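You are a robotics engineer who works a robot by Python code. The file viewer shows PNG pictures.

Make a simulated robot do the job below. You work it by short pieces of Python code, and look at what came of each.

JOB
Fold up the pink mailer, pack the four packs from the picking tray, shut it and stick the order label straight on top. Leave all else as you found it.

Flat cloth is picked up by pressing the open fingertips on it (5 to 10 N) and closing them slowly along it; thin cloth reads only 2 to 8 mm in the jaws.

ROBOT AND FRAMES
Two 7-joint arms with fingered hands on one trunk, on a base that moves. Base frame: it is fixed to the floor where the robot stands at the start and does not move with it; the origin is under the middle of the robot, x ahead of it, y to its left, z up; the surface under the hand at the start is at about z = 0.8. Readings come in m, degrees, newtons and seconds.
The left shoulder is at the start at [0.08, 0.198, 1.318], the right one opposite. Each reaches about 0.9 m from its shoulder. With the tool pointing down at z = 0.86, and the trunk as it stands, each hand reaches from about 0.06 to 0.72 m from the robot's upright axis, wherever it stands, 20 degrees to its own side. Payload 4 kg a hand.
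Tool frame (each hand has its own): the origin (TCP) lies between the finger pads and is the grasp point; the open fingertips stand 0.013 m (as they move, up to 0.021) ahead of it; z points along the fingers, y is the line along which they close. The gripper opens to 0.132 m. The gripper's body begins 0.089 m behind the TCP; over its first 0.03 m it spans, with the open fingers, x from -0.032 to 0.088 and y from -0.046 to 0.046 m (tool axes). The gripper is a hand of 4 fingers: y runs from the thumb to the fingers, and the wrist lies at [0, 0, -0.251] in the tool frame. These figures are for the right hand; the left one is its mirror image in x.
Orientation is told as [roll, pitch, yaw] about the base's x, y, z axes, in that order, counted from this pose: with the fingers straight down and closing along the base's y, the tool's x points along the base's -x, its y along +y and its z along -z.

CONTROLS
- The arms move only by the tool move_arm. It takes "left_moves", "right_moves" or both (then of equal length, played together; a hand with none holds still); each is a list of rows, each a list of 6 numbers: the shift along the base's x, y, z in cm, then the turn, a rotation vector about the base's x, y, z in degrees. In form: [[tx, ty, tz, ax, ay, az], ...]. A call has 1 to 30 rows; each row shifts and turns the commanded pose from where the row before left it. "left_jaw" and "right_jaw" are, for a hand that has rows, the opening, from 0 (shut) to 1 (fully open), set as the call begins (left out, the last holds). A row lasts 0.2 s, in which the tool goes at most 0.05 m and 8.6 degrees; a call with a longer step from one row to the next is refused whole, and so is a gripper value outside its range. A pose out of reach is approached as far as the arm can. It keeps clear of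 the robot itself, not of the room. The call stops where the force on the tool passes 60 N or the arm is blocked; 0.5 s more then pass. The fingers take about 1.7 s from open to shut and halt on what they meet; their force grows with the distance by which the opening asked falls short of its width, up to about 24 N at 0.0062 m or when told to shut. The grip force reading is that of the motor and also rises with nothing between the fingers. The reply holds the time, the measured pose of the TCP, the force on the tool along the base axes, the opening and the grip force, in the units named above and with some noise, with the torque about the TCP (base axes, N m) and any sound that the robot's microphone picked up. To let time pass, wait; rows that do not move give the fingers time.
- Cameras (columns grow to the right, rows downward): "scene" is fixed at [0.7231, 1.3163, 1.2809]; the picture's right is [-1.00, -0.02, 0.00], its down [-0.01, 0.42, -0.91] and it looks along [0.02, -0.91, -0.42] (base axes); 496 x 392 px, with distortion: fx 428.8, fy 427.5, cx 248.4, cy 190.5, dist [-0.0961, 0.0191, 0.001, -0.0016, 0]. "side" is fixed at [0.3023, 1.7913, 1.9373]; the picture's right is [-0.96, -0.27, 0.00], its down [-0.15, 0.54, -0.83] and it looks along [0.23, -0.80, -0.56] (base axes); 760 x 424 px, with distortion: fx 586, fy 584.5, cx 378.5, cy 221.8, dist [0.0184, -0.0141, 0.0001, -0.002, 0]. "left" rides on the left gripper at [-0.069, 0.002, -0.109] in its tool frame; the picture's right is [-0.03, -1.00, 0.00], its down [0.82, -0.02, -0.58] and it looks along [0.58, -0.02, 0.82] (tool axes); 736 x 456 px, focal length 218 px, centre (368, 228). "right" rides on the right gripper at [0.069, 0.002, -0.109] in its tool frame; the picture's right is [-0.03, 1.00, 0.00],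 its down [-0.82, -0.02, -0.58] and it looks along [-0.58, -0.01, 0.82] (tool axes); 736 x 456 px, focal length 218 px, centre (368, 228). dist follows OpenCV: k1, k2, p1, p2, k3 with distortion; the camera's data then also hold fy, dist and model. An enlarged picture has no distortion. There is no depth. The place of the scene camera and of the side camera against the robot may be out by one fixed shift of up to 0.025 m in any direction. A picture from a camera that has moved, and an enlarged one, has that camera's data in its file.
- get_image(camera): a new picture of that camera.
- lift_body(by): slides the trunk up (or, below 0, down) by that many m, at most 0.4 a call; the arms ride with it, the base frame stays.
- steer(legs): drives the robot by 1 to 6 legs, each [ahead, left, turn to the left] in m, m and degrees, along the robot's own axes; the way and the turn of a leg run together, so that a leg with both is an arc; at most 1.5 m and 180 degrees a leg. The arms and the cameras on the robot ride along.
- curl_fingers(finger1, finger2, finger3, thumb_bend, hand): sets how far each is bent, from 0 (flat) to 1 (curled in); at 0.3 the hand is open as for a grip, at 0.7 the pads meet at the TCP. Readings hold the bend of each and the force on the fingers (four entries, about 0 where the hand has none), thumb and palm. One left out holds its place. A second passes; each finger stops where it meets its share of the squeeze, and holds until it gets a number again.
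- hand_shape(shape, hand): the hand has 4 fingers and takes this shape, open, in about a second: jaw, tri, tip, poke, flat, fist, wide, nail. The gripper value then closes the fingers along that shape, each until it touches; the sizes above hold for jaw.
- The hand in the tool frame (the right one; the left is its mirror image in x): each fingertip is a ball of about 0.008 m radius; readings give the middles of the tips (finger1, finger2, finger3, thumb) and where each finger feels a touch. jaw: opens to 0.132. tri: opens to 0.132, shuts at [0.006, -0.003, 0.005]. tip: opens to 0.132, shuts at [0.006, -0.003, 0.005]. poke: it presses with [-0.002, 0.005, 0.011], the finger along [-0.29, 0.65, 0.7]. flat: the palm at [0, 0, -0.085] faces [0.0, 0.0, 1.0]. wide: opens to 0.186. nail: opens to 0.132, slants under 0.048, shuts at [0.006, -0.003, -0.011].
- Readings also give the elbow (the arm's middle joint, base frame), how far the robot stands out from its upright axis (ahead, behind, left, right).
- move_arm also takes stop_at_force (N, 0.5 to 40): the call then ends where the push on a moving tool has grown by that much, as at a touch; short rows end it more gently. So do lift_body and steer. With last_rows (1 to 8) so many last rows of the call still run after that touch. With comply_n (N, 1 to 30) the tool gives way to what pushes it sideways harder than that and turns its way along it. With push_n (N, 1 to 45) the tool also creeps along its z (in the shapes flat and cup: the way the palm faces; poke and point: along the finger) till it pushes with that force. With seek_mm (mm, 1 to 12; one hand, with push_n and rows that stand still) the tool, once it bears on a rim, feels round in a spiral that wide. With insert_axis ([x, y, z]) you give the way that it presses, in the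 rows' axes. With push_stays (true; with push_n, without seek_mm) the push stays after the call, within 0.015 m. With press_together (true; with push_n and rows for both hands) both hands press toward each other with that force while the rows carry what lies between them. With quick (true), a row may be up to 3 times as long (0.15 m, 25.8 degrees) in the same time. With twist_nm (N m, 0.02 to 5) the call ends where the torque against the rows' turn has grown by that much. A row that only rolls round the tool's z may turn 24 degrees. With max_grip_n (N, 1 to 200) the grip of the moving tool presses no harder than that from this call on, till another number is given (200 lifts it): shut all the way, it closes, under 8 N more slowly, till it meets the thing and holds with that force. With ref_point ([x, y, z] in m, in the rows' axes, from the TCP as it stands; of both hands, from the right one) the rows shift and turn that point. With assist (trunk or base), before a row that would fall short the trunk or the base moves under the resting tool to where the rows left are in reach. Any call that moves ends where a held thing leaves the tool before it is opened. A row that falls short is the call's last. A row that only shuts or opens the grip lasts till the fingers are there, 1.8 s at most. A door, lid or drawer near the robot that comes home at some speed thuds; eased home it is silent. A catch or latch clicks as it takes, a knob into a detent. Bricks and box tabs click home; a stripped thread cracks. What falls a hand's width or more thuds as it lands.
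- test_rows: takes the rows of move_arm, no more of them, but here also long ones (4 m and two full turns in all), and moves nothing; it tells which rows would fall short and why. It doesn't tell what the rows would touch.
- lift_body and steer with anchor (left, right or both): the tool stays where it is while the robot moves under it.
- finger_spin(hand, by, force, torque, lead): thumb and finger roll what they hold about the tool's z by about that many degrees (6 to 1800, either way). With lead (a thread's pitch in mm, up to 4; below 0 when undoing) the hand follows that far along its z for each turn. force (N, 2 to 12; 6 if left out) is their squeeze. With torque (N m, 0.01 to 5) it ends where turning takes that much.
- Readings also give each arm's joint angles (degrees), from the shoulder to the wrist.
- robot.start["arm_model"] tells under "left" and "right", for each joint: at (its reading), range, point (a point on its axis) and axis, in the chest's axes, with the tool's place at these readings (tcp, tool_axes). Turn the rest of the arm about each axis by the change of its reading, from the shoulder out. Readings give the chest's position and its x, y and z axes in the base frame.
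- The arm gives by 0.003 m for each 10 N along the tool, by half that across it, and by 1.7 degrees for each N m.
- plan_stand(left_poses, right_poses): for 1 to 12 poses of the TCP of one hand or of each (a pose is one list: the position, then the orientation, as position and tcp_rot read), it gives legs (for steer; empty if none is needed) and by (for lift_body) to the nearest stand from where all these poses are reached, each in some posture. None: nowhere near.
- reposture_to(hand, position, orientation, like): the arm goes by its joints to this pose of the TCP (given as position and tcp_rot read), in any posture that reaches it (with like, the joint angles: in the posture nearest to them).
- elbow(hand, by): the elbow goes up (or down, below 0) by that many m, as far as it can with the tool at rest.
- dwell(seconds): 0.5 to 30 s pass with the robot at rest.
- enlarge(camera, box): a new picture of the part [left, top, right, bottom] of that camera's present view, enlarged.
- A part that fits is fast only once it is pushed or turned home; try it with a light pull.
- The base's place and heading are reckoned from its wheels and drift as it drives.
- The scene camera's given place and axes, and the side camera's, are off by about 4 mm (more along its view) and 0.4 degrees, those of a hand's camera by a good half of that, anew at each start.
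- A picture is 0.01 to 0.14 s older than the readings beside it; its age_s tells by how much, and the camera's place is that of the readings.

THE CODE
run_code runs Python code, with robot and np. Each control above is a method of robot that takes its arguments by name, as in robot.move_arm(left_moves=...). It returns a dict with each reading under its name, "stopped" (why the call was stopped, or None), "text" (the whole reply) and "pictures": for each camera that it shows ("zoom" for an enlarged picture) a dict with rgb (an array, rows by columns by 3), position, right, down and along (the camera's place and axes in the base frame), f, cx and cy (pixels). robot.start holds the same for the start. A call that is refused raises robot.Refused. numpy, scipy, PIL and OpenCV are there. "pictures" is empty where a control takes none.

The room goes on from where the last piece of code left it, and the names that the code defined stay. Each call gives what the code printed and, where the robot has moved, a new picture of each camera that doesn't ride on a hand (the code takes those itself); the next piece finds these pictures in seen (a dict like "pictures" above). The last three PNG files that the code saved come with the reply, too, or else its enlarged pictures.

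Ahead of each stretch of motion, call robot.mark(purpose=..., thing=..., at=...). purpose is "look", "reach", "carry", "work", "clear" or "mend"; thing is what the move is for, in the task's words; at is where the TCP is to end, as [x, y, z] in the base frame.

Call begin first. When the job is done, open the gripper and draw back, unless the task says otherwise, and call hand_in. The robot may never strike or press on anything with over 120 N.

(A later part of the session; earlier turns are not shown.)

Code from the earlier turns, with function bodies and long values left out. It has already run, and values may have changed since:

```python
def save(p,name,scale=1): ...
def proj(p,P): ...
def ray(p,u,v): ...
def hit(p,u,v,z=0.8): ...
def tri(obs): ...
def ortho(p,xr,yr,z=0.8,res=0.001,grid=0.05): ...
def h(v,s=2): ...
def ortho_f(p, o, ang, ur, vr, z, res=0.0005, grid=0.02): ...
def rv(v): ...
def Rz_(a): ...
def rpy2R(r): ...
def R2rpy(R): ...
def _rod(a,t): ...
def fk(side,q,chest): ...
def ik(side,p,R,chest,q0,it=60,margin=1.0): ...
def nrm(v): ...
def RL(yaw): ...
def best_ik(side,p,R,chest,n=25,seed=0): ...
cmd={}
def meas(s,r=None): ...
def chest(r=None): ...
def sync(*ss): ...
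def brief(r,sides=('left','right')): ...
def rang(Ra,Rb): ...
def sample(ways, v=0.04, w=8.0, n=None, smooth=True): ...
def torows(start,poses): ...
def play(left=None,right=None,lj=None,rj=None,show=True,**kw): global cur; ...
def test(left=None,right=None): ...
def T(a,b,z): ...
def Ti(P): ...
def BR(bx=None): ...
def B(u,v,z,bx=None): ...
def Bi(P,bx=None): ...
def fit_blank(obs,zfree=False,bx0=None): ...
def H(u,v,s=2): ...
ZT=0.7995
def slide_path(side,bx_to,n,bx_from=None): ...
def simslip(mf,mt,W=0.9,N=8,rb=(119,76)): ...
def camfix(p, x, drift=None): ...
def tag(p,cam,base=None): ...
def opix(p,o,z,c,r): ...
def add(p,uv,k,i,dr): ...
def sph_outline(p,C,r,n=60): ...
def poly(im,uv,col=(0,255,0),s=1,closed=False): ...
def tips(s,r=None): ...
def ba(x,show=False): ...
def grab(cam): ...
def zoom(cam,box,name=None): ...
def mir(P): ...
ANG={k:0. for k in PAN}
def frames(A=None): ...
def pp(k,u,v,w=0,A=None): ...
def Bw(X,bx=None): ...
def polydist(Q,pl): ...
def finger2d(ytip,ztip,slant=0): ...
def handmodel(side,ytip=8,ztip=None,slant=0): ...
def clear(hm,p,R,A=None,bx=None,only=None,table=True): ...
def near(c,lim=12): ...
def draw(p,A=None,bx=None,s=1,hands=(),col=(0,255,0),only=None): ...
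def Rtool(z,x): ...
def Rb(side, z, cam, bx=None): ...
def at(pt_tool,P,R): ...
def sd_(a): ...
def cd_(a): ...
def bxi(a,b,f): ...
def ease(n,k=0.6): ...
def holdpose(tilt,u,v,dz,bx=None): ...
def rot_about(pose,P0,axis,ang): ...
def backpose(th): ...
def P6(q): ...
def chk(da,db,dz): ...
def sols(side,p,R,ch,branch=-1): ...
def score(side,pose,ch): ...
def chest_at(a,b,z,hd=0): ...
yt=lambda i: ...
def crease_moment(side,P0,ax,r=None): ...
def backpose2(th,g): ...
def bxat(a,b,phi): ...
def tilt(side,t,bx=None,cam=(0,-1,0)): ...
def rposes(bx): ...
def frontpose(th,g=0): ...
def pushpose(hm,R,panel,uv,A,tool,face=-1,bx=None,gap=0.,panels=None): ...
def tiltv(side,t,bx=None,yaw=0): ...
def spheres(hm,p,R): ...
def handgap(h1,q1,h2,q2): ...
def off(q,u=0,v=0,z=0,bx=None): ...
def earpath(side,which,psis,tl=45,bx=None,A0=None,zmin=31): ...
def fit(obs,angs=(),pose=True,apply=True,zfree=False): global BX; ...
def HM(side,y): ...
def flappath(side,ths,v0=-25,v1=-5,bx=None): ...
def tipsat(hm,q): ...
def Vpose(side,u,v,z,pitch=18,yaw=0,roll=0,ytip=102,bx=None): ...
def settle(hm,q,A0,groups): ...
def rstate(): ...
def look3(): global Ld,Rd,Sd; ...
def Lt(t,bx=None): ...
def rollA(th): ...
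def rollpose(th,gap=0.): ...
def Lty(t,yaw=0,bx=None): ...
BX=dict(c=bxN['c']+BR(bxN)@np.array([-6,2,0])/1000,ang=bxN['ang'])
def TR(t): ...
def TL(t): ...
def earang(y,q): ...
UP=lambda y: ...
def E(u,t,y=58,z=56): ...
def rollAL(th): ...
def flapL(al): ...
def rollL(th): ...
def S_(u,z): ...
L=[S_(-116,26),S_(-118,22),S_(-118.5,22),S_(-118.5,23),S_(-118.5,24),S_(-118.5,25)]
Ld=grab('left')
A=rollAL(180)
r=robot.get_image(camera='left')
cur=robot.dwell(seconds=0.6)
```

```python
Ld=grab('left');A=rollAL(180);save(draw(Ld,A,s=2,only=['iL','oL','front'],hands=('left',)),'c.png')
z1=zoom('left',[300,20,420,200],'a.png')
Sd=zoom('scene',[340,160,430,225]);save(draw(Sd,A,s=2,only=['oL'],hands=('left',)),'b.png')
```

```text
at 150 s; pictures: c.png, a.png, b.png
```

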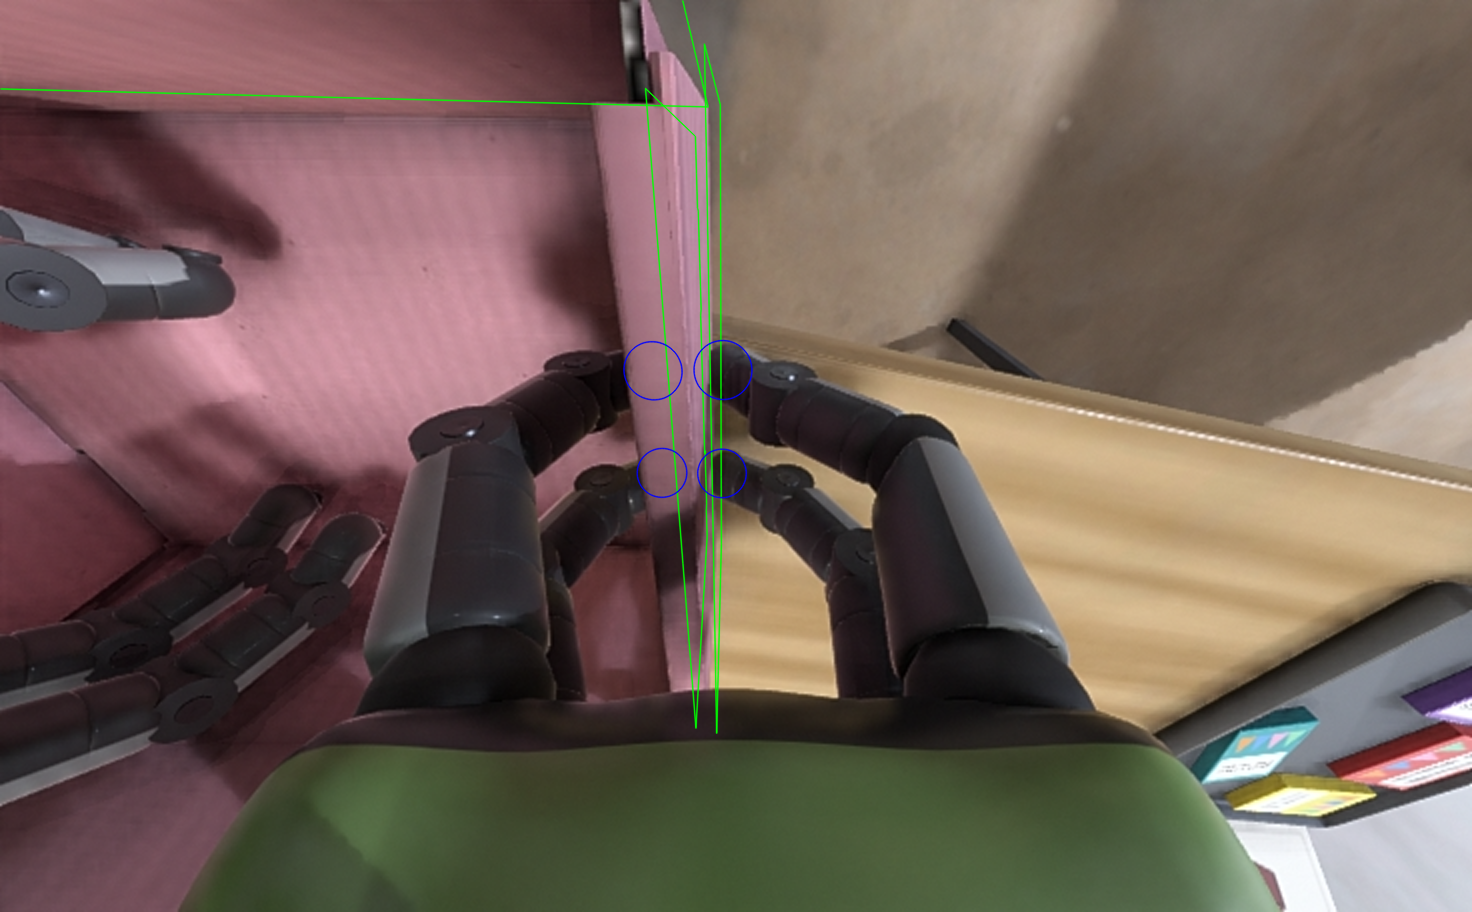

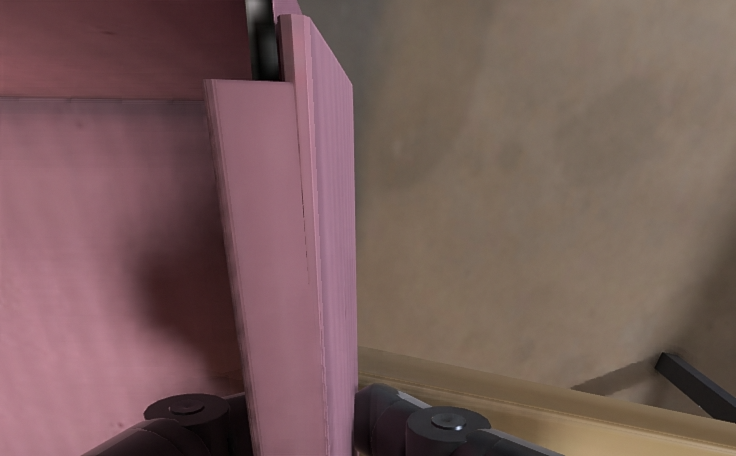

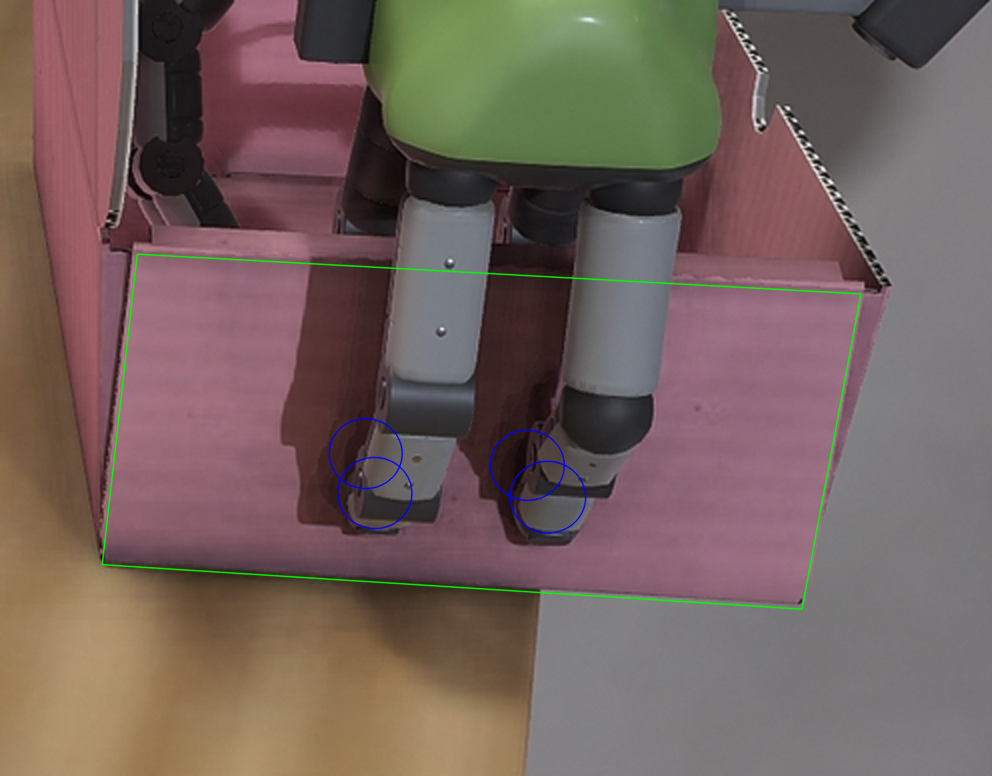

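```python
q0=cmd['left']
L=[off(q0,u=a,z=d) for a,d in ((-2.5,-1.5),(-5,-3.5),(-6,-6),(-6,-8.5),(-6,-8.5))]
robot.mark(purpose='work',thing='left inner wall of the pink mailer',at=[float(x) for x in L[-1][0]])
play(left=L);print([np.round(Bi(t),1) for t in tips('left')]);rstate()
z1=zoom('left',[300,20,420,200],'a.png')
Sd=zoom('scene',[340,160,430,225]);save(draw(Sd,A,s=2,only=['oL'],hands=('left',)),'b.png')
```

```text
t=151.5 stopped=None
 left p=[0.4167, 0.4244, 0.8262] rot=[0.2, 0.3, 173.3] F=[-0.2, 4.0, 8.4] M=[-0.13, 0.07, 0.04] gap=0.006 fingerF=[17.2, 16.1, 19.8, 0.0, 16.9, 0.0] q=[-7, 1, 50, 55, 50, -134, -22]
  left_touch: [[-0.0176, 0.0182, 0.0029], [0.0176, 0.0179, 0.0028], [0.018, 0.0089, 0.0014], [-0.0193, 0.0099, 0.0014]]
  right_touch: [None, [-0.0229, 0.043, 0.0145], [-0.0232, -0.0417, 0.0141], None]
  left joints allow a turn about the tool's z of: [160.0, -210.0]
  err left [1.3 1.7 5.2] mm 0.4 deg
[array([-103.9,  -16.5,   23.5]), array([-102.7,   19.4,   24.2]), array([-122.7,   19.4,   24. ]), array([-122. ,  -17.8,   24.9])]
[array([10.6, 41.8, 29.2]), array([43.3, 41.9, 13. ]), array([ 42.1, -41.1,  12.7]), array([  8.3, -41.9,  29.8])] [0.49, 0.49, 0.5, 0.49] F box [ 2.8 -0.9 20.8] left [-4.  -0.7  8.4]
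touch [None, array([44.1, 42.2,  3.2]), array([ 43.2, -42.4,   3.3]), None]
at 152 s; pictures: scene, side, a.png, b.png
```

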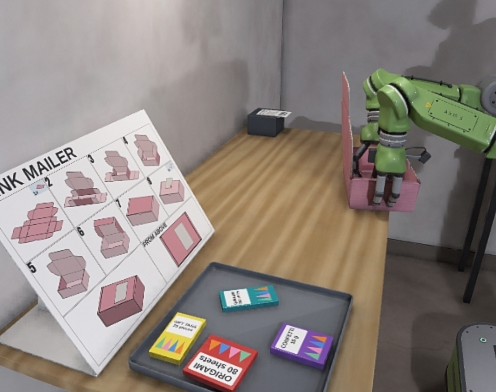

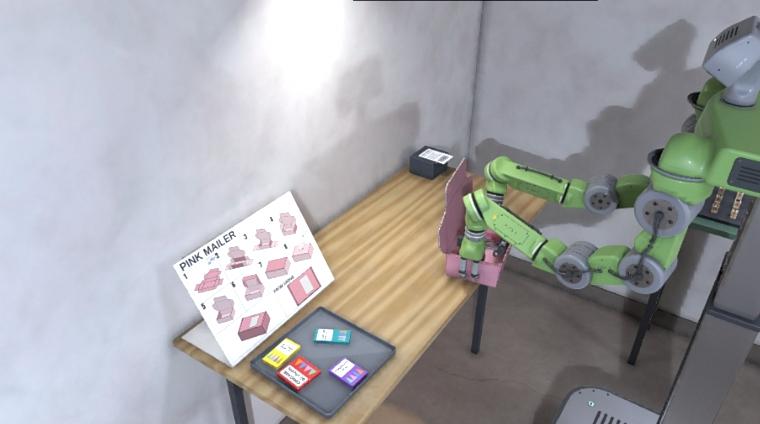

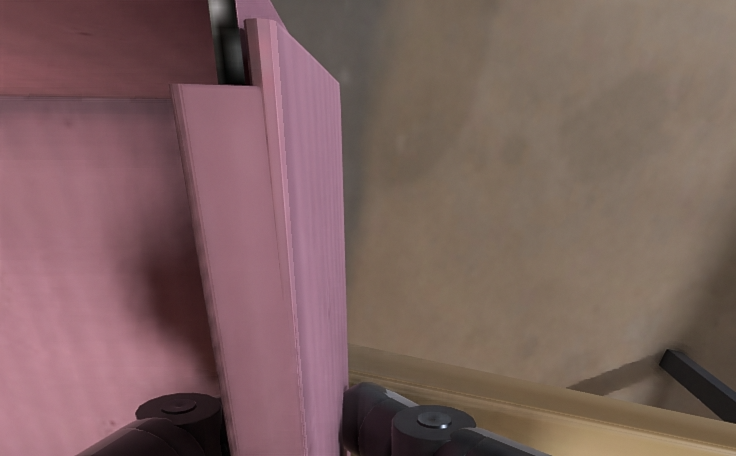

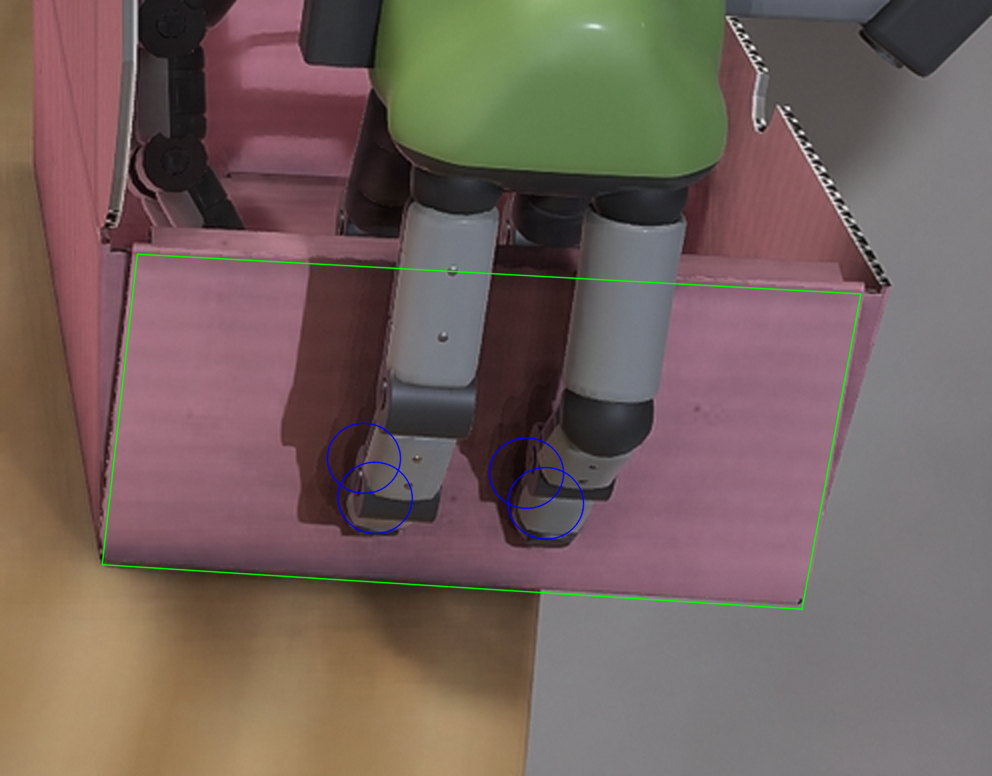

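```python
q0=cmd['left']
L=[off(q0,u=a,z=d) for a,d in ((-1,-2.5),(-2,-5),(-2,-7.5),(-2,-10),(-2,-12),(-2,-12))]
robot.mark(purpose='work',thing='left inner wall of the pink mailer',at=[float(x) for x in L[-1][0]])
play(left=L);print([np.round(Bi(t),1) for t in tips('left')]);rstate()
z1=zoom('left',[300,20,420,200],'a.png')
Sd=zoom('scene',[340,160,430,225]);save(draw(Sd,A,s=2,only=['oL'],hands=('left',)),'b.png')
```

```text
t=153.2 stopped=None
 left p=[0.4164, 0.4242, 0.8242] rot=[0.9, 0.8, 173.0] F=[-7.5, 4.6, 31.5] M=[-0.4, 0.16, -0.1] gap=0.007 fingerF=[21.1, 19.7, 22.5, 0.0, 22.2, 0.0] q=[-6, 1, 49, 55, 49, -132, -24]
  left_touch: [[-0.0181, 0.0193, 0.0018], [0.0176, 0.018, 0.0019], [0.0176, 0.0089, 0.0028], [-0.0185, 0.009, 0.0009]]
  right_touch: [None, [-0.0228, 0.0425, 0.014], [-0.0239, -0.0399, 0.0143], None]
  left joints allow a turn about the tool's z of: [150.0, -210.0]
  err left [ 0.7 -0.4 15.2] mm 1.3 deg
[array([-103.1,  -17.1,   23.6]), array([-102.2,   18.8,   23. ]), array([-122.4,   19.1,   22.2]), array([-122. ,  -17.2,   23.2])]
[array([10.6, 40.1, 30.4]), array([43.9, 39.9, 15.4]), array([ 42.8, -42.5,  15.1]), array([  8.9, -43.7,  30.7])] [0.49, 0.49, 0.51, 0.49] F box [ 1.7  2.  16.1] left [-3.7 -8.  31.5]
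touch [None, array([44.1, 40.3,  4.8]), array([ 44.3, -42.1,   3.7]), None]
at 153 s; pictures: scene, side, a.png, b.png
```

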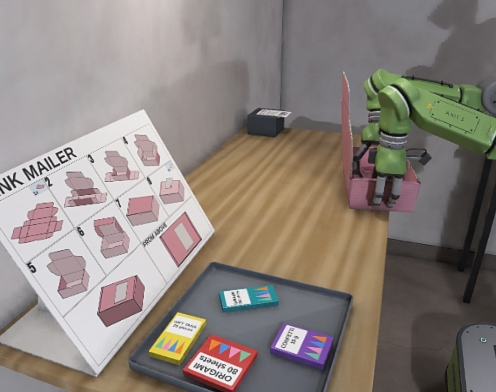

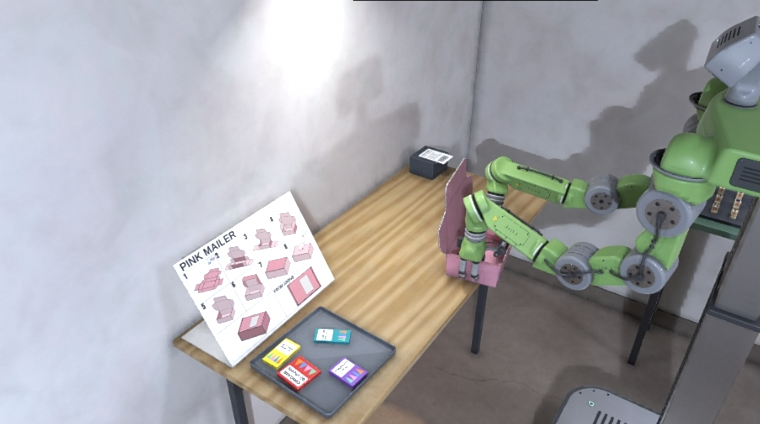

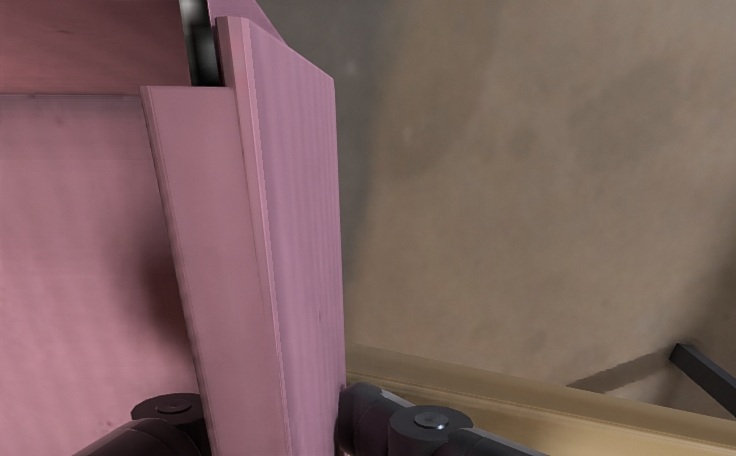

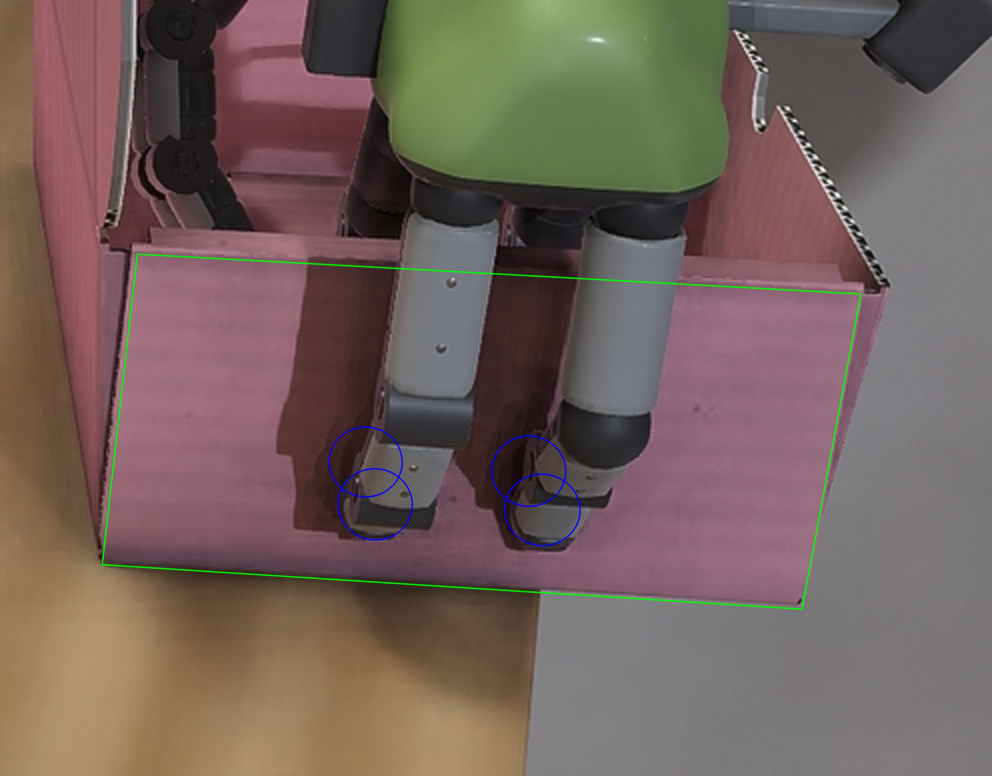

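```python
q0=cmd['left']
robot.mark(purpose='work',thing='left inner wall of the pink mailer',at=[float(x) for x in off(q0,z=17)[0]])
play(left=[off(q0,z=6),off(q0,z=11.5)],show=False);print(cur['left_wrist_force'],cur.get('heard'))
play(left=[off(q0,z=14),off(q0,z=16,u=1),off(q0,z=17,u=2)],lj=0.23);print([np.round(Bi(t),1) for t in tips('left')]);rstate()
Ld=grab('left');A=rollAL(180);save(draw(Ld,A,s=2,only=['iL','oL','front'],hands=('left',)),'c.png')
Sd=zoom('scene',[340,160,430,225]);save(draw(Sd,A,s=2,only=['oL'],hands=('left',)),'b.png')
z1=zoom('right',[200,0,540,100],'a.png')
```

```text
[-3.3, 2.0, 9.0] None
t=155.2 stopped=None
 left p=[0.4165, 0.4232, 0.8265] rot=[-0.1, 0.1, 173.3] F=[-0.4, 0.2, 0.7] M=[0.03, -0.03, -0.01] gap=0.041 fingerF=[0.1, 0.0, 0.0, 0.0, 0.1, 0.0] q=[-7, 1, 50, 54, 50, -134, -22]
  right_touch: [None, [-0.0229, 0.0412, 0.0131], [-0.0224, -0.0446, 0.0142], None]
  left joints allow a turn about the tool's z of: [160.0, -210.0]
  err left [1.1 0.5 0.5] mm 0.2 deg
[array([-84.3, -16.6,  21.7]), array([-84.9,  18.8,  22.1]), array([-146.1,   18.6,   23.1]), array([-145.5,  -18.1,   22.9])]
[array([12. , 44. , 29.9]), array([44.8, 41.7, 14.5]), array([ 43.7, -40.3,  13.8]), array([ 10.1, -39.8,  30.5])] [0.49, 0.51, 0.49, 0.49] F box [ 1.7  0.2 20.3] left [-0.2 -0.4  0.7]
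touch [None, array([45.9, 42.8,  5. ]), array([ 44. , -43. ,   4.1]), None]
at 155 s; pictures: scene, side, c.png, b.png, a.png
```

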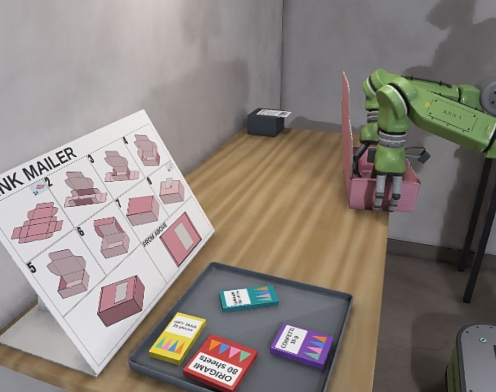

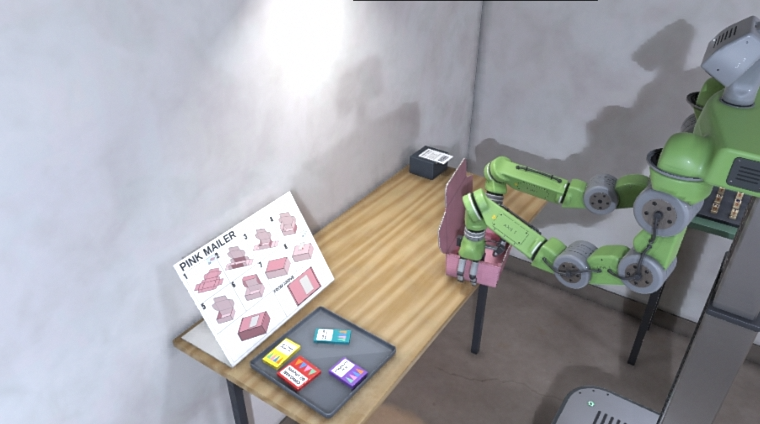

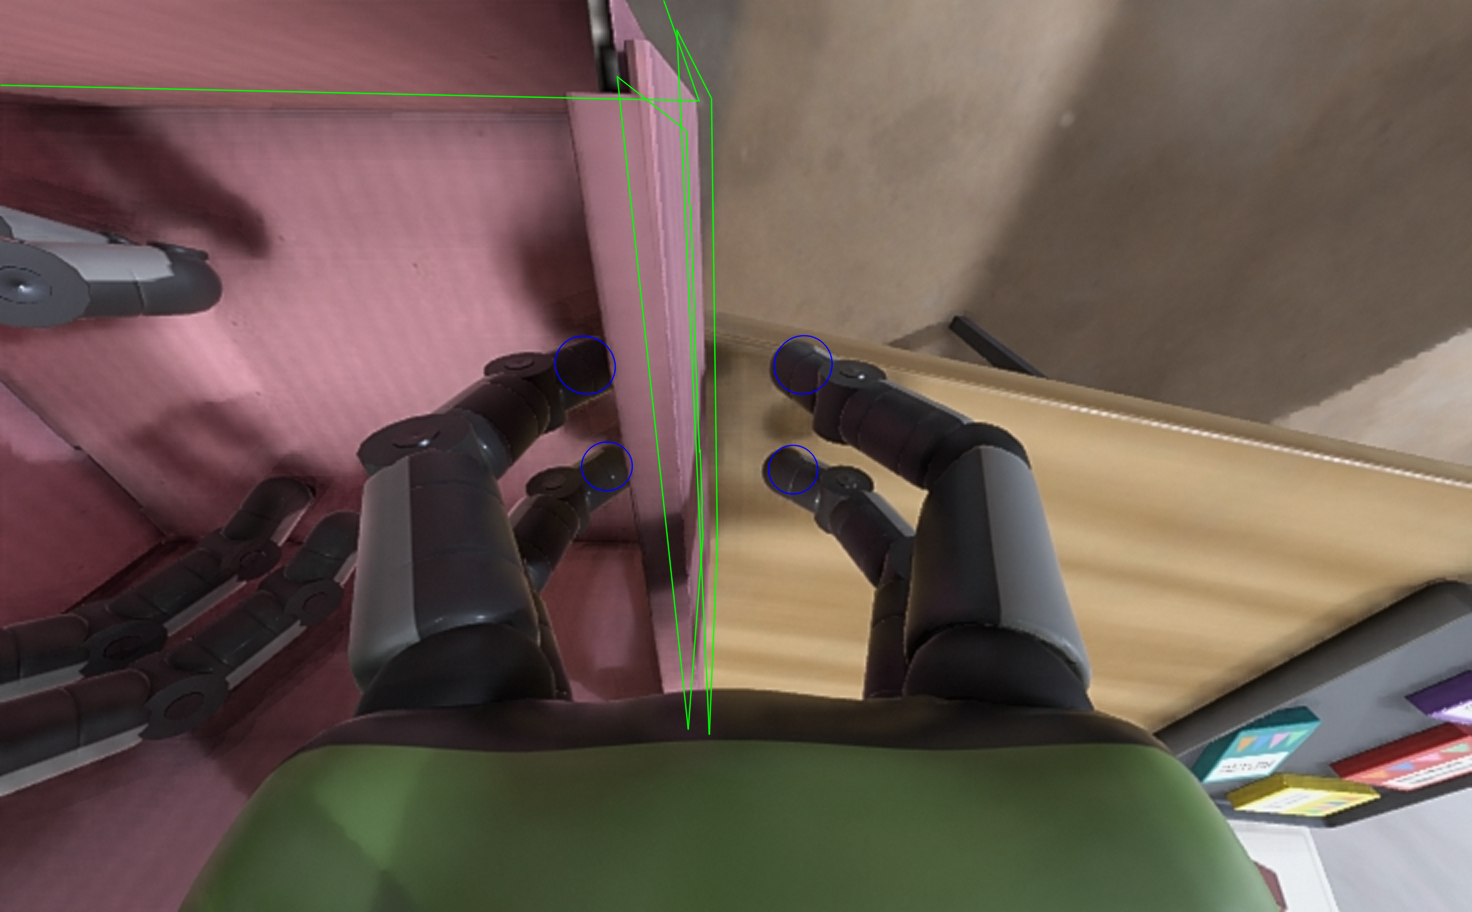

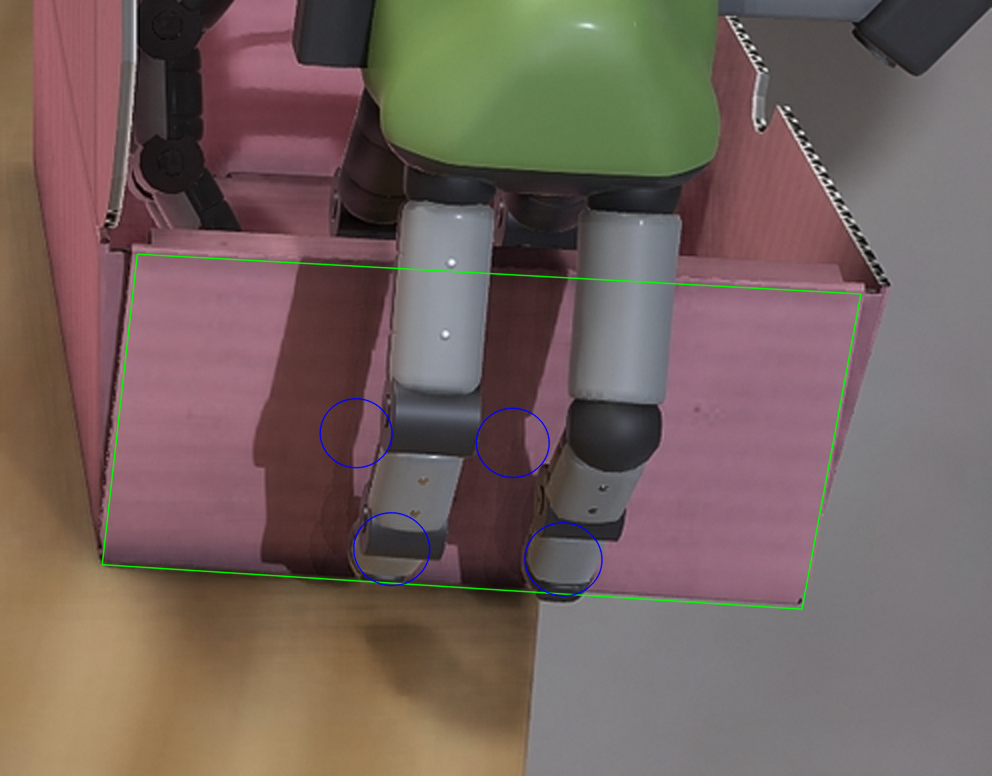

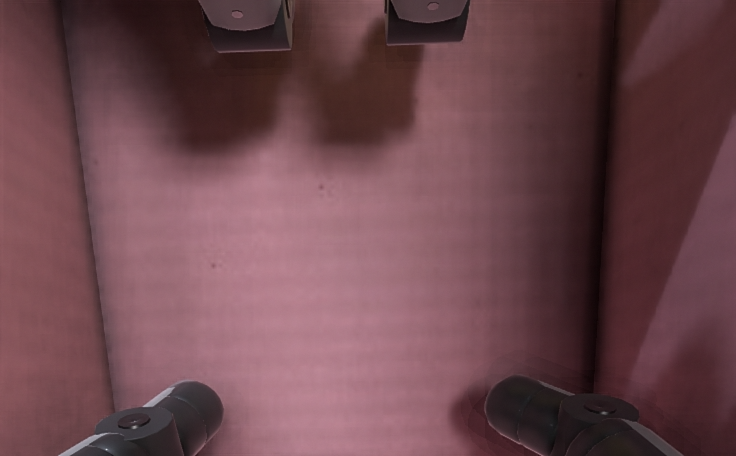

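```python
for nm,uv,z in (('strip inner front',(568,93),81.5),('outer top front out',(648,41),79),('outer top in',(626,41),79),('strip inner mid',(607,350),81.5),('outer face top mid',(672,350),79),('outer bottom front',(696,100),1),('strip inner back',(660,690),81.5)):
    print(nm,np.round(Bi(hit(Ld,*H(*uv),ZT+z/1000)),1))
print(cur['left_fingertips'],np.round(Bi(Ld['position'])))
```

```text
strip inner front [-109.4  -71.9   81.5]
outer top front out [-117.2  -76.1   79. ]
outer top in [-115.1  -76.1   79. ]
strip inner mid [-109.   -45.6   81.5]
outer face top mid [-117.3  -44.7   79. ]
outer bottom front [-116.3  -76.6    1. ]
strip inner back [-108.3   45.3   81.5]
[[-0.0175, 0.0409, 0.0052], [0.0179, 0.0402, 0.0049], [0.0175, -0.021, 0.004], [-0.0192, -0.0203, 0.0041]] [-126.  -68.  137.]
at 155 s; pictures: none, as the robot has not moved
```

```python
BX=dict(c=BX['c']+BR()@np.array([3.7,0,0])/1000,ang=BX['ang']);ANG.update(oL=90,sL=90,iL=90,eFL=90,eBL=90)
sync('left');TB=[0,-20.6,4]
def PB(z,u=-115.3): return at(TB,B(u,0,z),Lt(0))
print(handgap(HM('left',41),PB(90),HM('right',42),meas('right')))
L=sample([cmd['left'],(*PB(88,-145),.035),(*PB(102,-130),.025),(*PB(96),.018),(*PB(82),.0045)],v=.03)
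for q in L: print(np.round(Bi(q[0]+q[1]@np.array(TB)/1000),1))
robot.mark(purpose='work',thing='top of the left inner wall of the pink mailer',at=[float(x) for x in L[-1][0]])
play(left=L+[L[-1]]);print([np.round(Bi(t),1) for t in tips('left')]);rstate()
Ld=grab('left');save(draw(Ld,s=2,only=['iL','oL','front'],hands=('left',)),'c.png')
Sd=zoom('scene',[340,160,430,225]);save(draw(Sd,s=2,only=['oL'],hands=('left',)),'b.png')
```

```text
(28, 'f2p', 'cam')
[-148.3    0.7   62.2]
[-144.7   -0.    89. ]
[-126.5    0.   101.5]
[-115.3    0.    94.6]
[-115.3    0.    89.6]
[-115.3    0.    85.2]
[-115.3    0.    82. ]
t=157.3 stopped=None
 left p=[0.4133, 0.3891, 0.8879] rot=[-0.4, 0.3, 173.2] F=[-1.4, 1.8, 6.5] M=[0.21, -0.05, 0.05] gap=0.043 fingerF=[0.1, 0.0, 3.3, 0.0, 2.7, 0.0] q=[-11, 3, 59, 49, 58, -145, -10]
  left_touch: [None, None, [0.018, -0.0259, 0.0102], [-0.0178, -0.0248, 0.0108]]
  right_touch: [None, [-0.023, 0.0468, 0.0142], [-0.0232, -0.044, 0.0137], None]
  left joints allow a turn about the tool's z of: [170.0, -200.0]
  err left [ 1.7 -0.3  2.4] mm 0.6 deg
[array([-65.1, -16.4,  83.3]), array([-64.2,  19. ,  83.7]), array([-124.2,   19.5,   83.5]), array([-123.5,  -15.8,   83.8])]
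[array([ 6.4, 44.4, 28.9]), array([39.6, 47.5, 14. ]), array([ 38.6, -40.7,  13.5]), array([  4.5, -39.4,  29.6])] [0.49, 0.47, 0.49, 0.49] F box [ 2.2  5.  19.2] left [-1.6 -1.6  6.5]
touch [None, array([40.1, 48.8,  3.1]), array([ 39.5, -42. ,   3.4]), None]
at 157 s; pictures: scene, side, c.png, b.png
```

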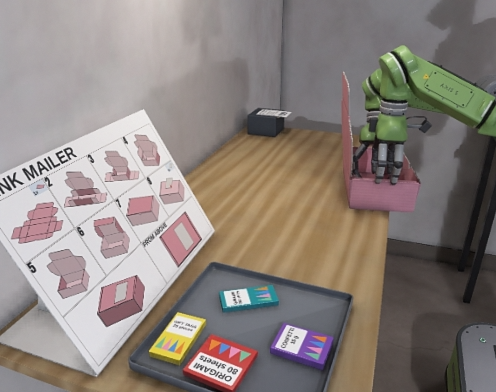

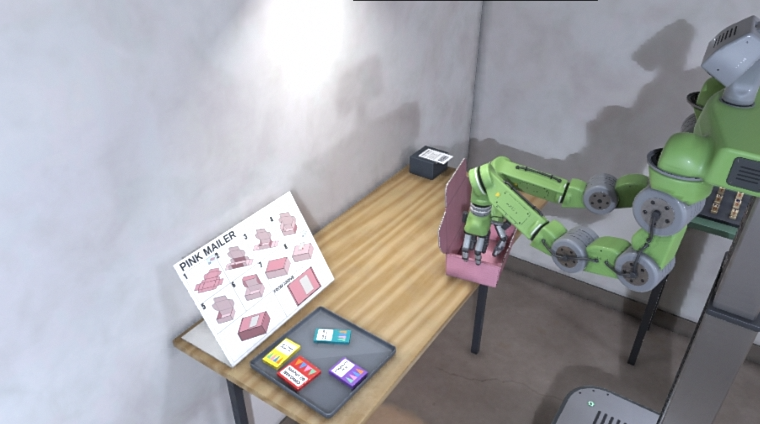

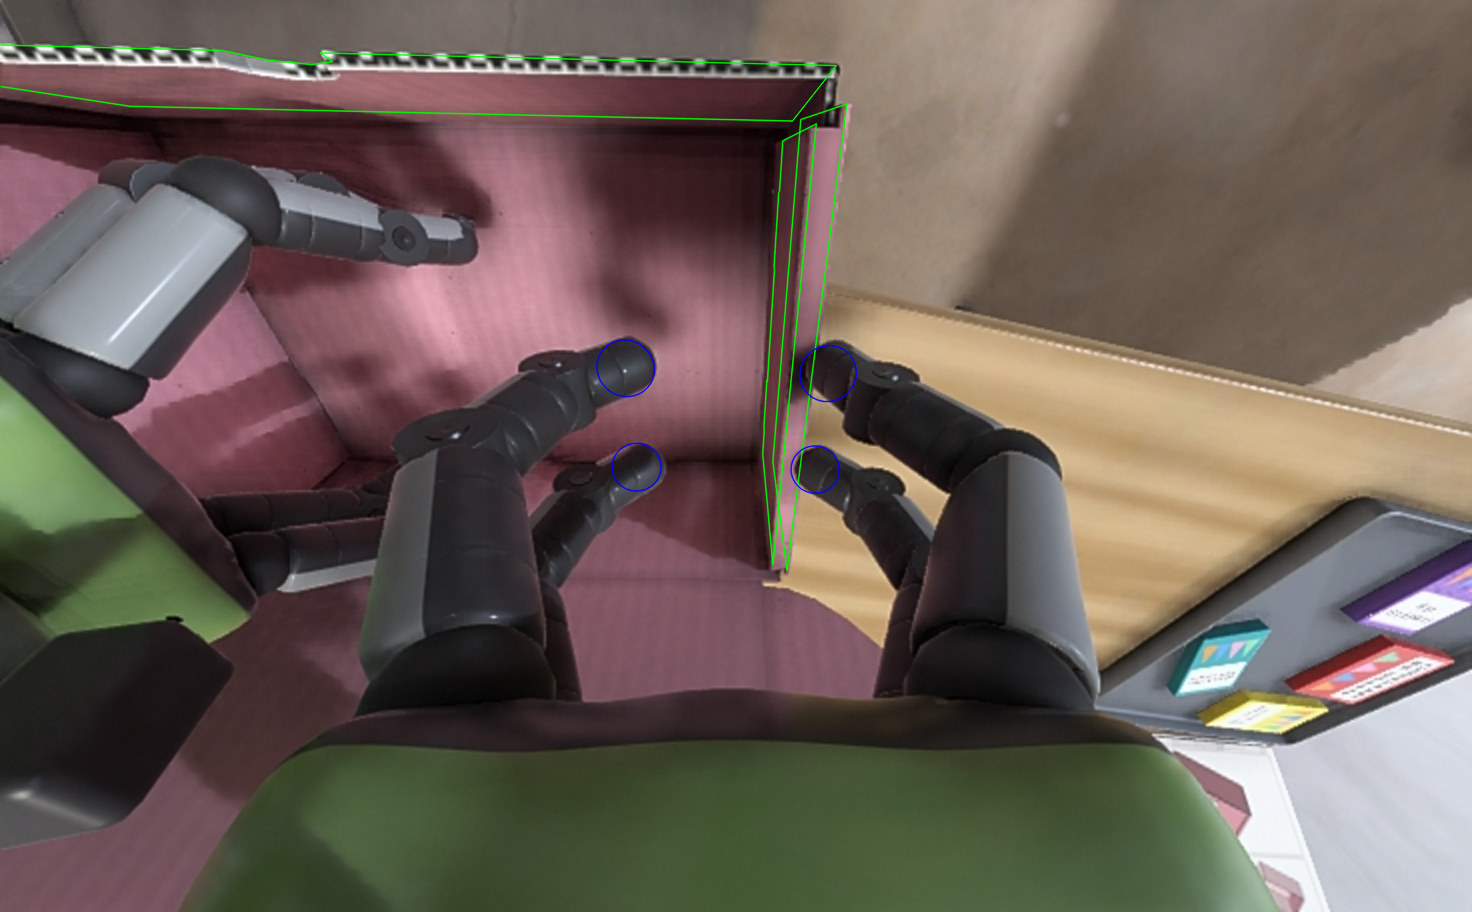

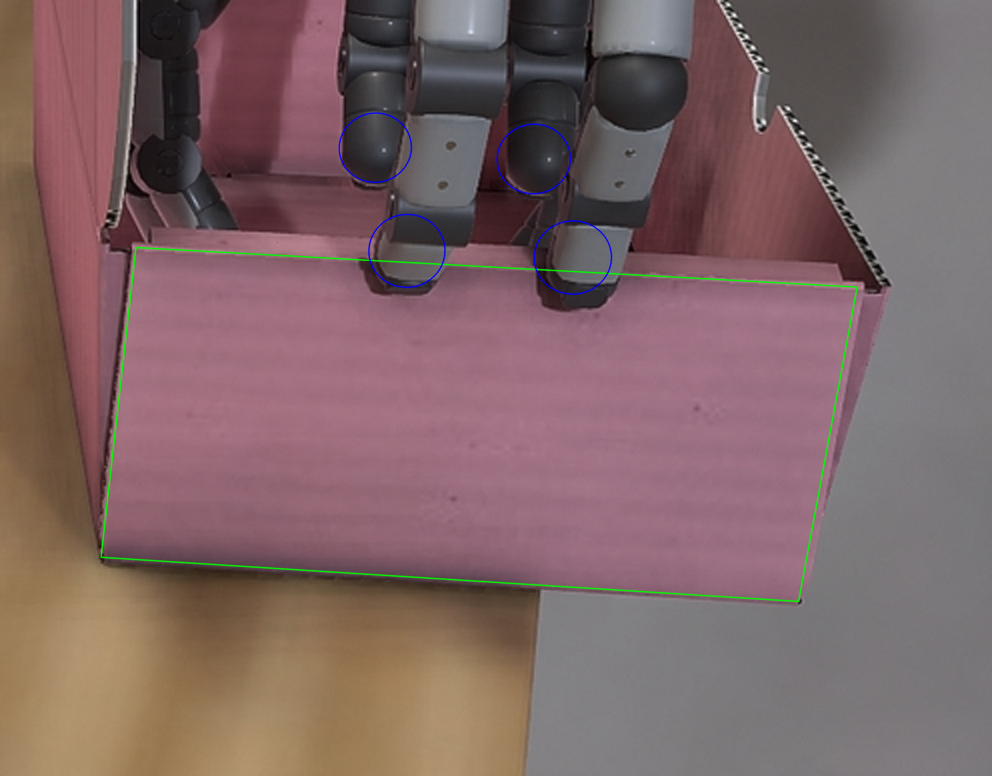

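```python
z1=zoom('left',[350,55,440,175],'a.png');z2=zoom('left',[350,160,430,300],'b.png');print(cur['left_fingertips'])
```

```text
[[-0.018, 0.0296, 0.0048], [0.0174, 0.0304, 0.0046], [0.0177, -0.0296, 0.0052], [-0.0176, -0.0288, 0.0047]]
at 157 s; pictures: a.png, b.png
```

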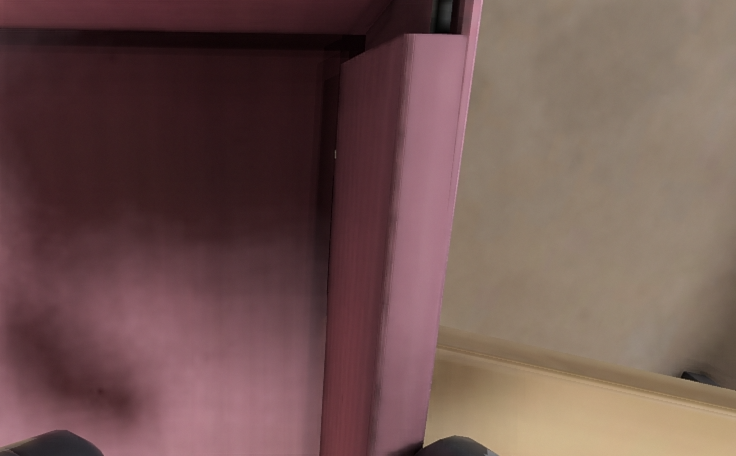

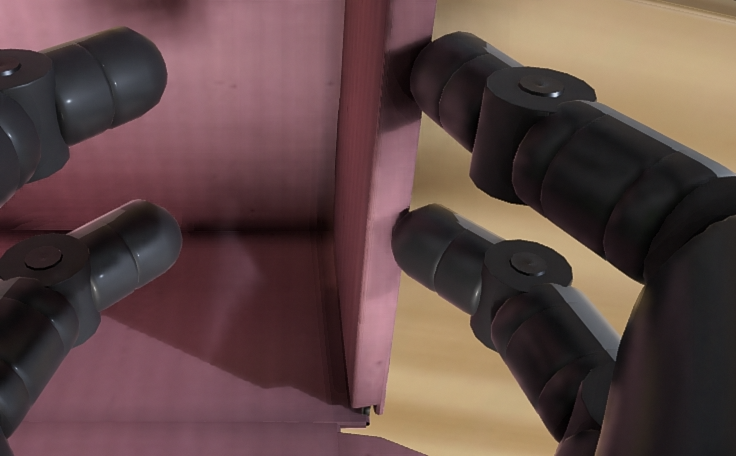

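```python
TB=[0,-29.4,5]
L=[PB(91,-123),PB(93,-116),PB(89,-115.3),PB(85.5),PB(82),PB(79),PB(79)]
robot.mark(purpose='work',thing='top of the left inner wall of the pink mailer',at=[float(x) for x in L[-1][0]])
play(left=L);print([np.round(Bi(t),1) for t in tips('left')]);rstate()
z1=zoom('left',[360,55,450,175],'a.png')
Sd=zoom('scene',[340,160,430,225]);save(draw(Sd,s=2,only=['oL'],hands=('left',)),'b.png')
```

```text
t=159.2 stopped=None
 left p=[0.4099, 0.3805, 0.8923] rot=[-0.8, 0.4, 173.5] F=[-3.3, -1.2, 20.2] M=[0.69, 0.24, 0.02] gap=0.043 fingerF=[0.1, 0.0, 3.8, 0.0, 17.7, 0.0] q=[-12, 4, 60, 48, 57, -146, -8]
  left_touch: [None, None, [0.0144, -0.029, 0.0129], [-0.0193, -0.0318, 0.013]]
  right_touch: [None, [-0.0233, 0.0423, 0.0152], [-0.0228, -0.0436, 0.0139], None]
  left joints allow a turn about the tool's z of: [180.0, -200.0]
  heard: click, click
  err left [-0.7 -0.1  8.8] mm 0.9 deg
[array([-56.7, -18.5,  87.7]), array([-56.7,  17.4,  87.2]), array([-112.7,   16.7,   88.1]), array([-115.5,  -19.9,   88.4])]
[array([ 5.9, 42.6, 31.5]), array([38.9, 41.3, 16.1]), array([ 39.2, -42.6,  15.9]), array([  4.4, -41.2,  32.1])] [0.49, 0.5, 0.49, 0.49] F box [ 1.1  3.3 19.2] left [ 1.6 -3.1 20.2]
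touch [None, array([39.4, 42.6,  4.6]), array([ 38.9, -43.3,   5.8]), None]
at 159 s; pictures: scene, side, a.png, b.png
```

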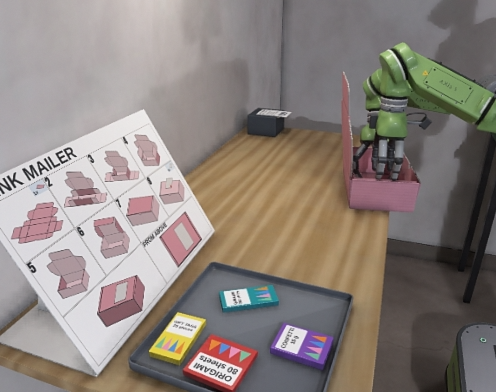

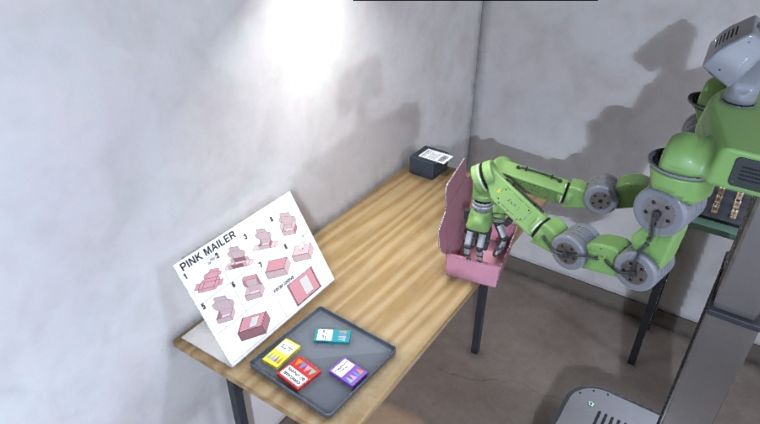

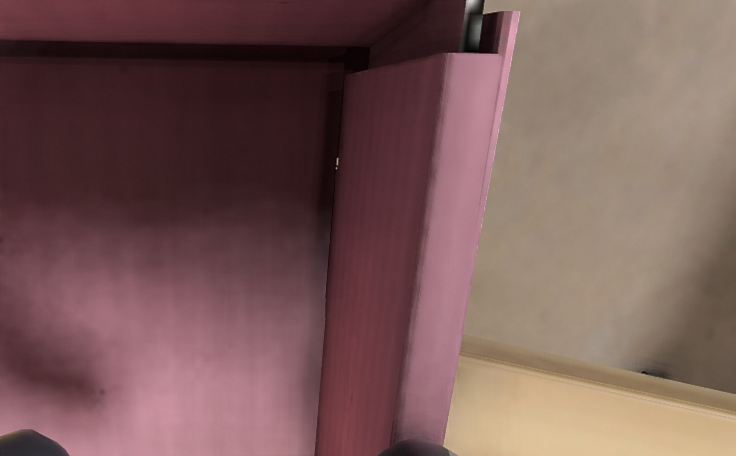

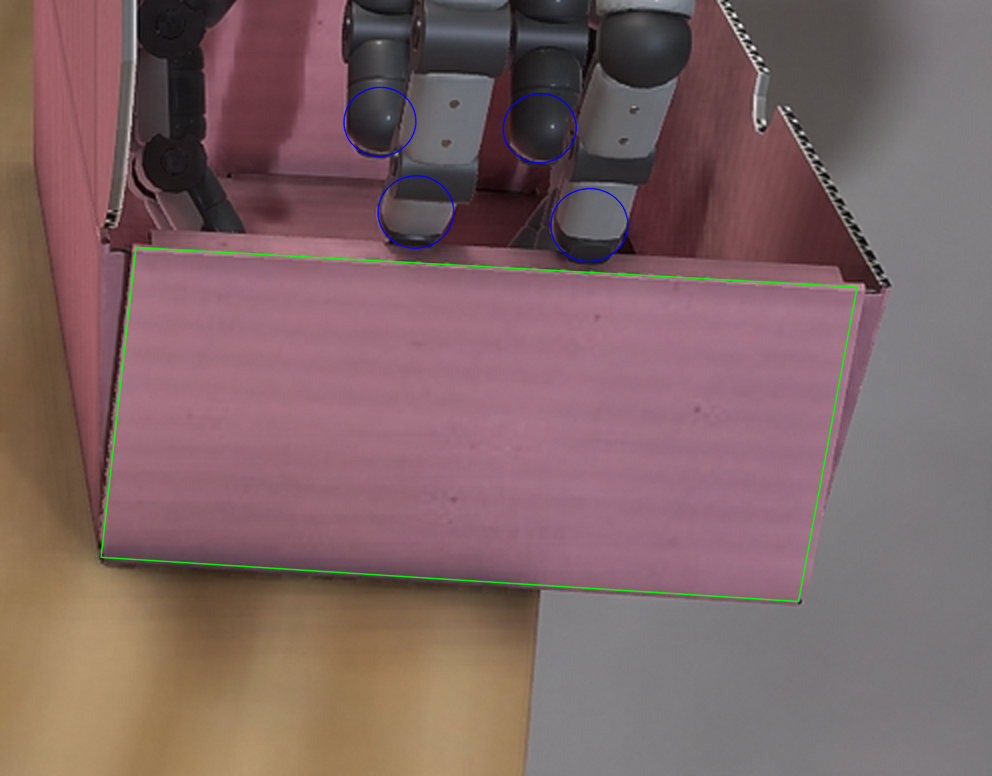

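```python
T1=zoom('scene',[120,255,365,392]);T2=zoom('side',[240,300,405,424]);print(T1['rgb'].shape,T2['rgb'].shape)
save(T1,'a.png',3);save(T2,'b.png',2)
T3=zoom('left',[560,230,736,380]);save(T3,'c.png',2)
```

```text
(388, 496, 3) (422, 760, 3)
at 159 s; pictures: a.png, b.png, c.png
```

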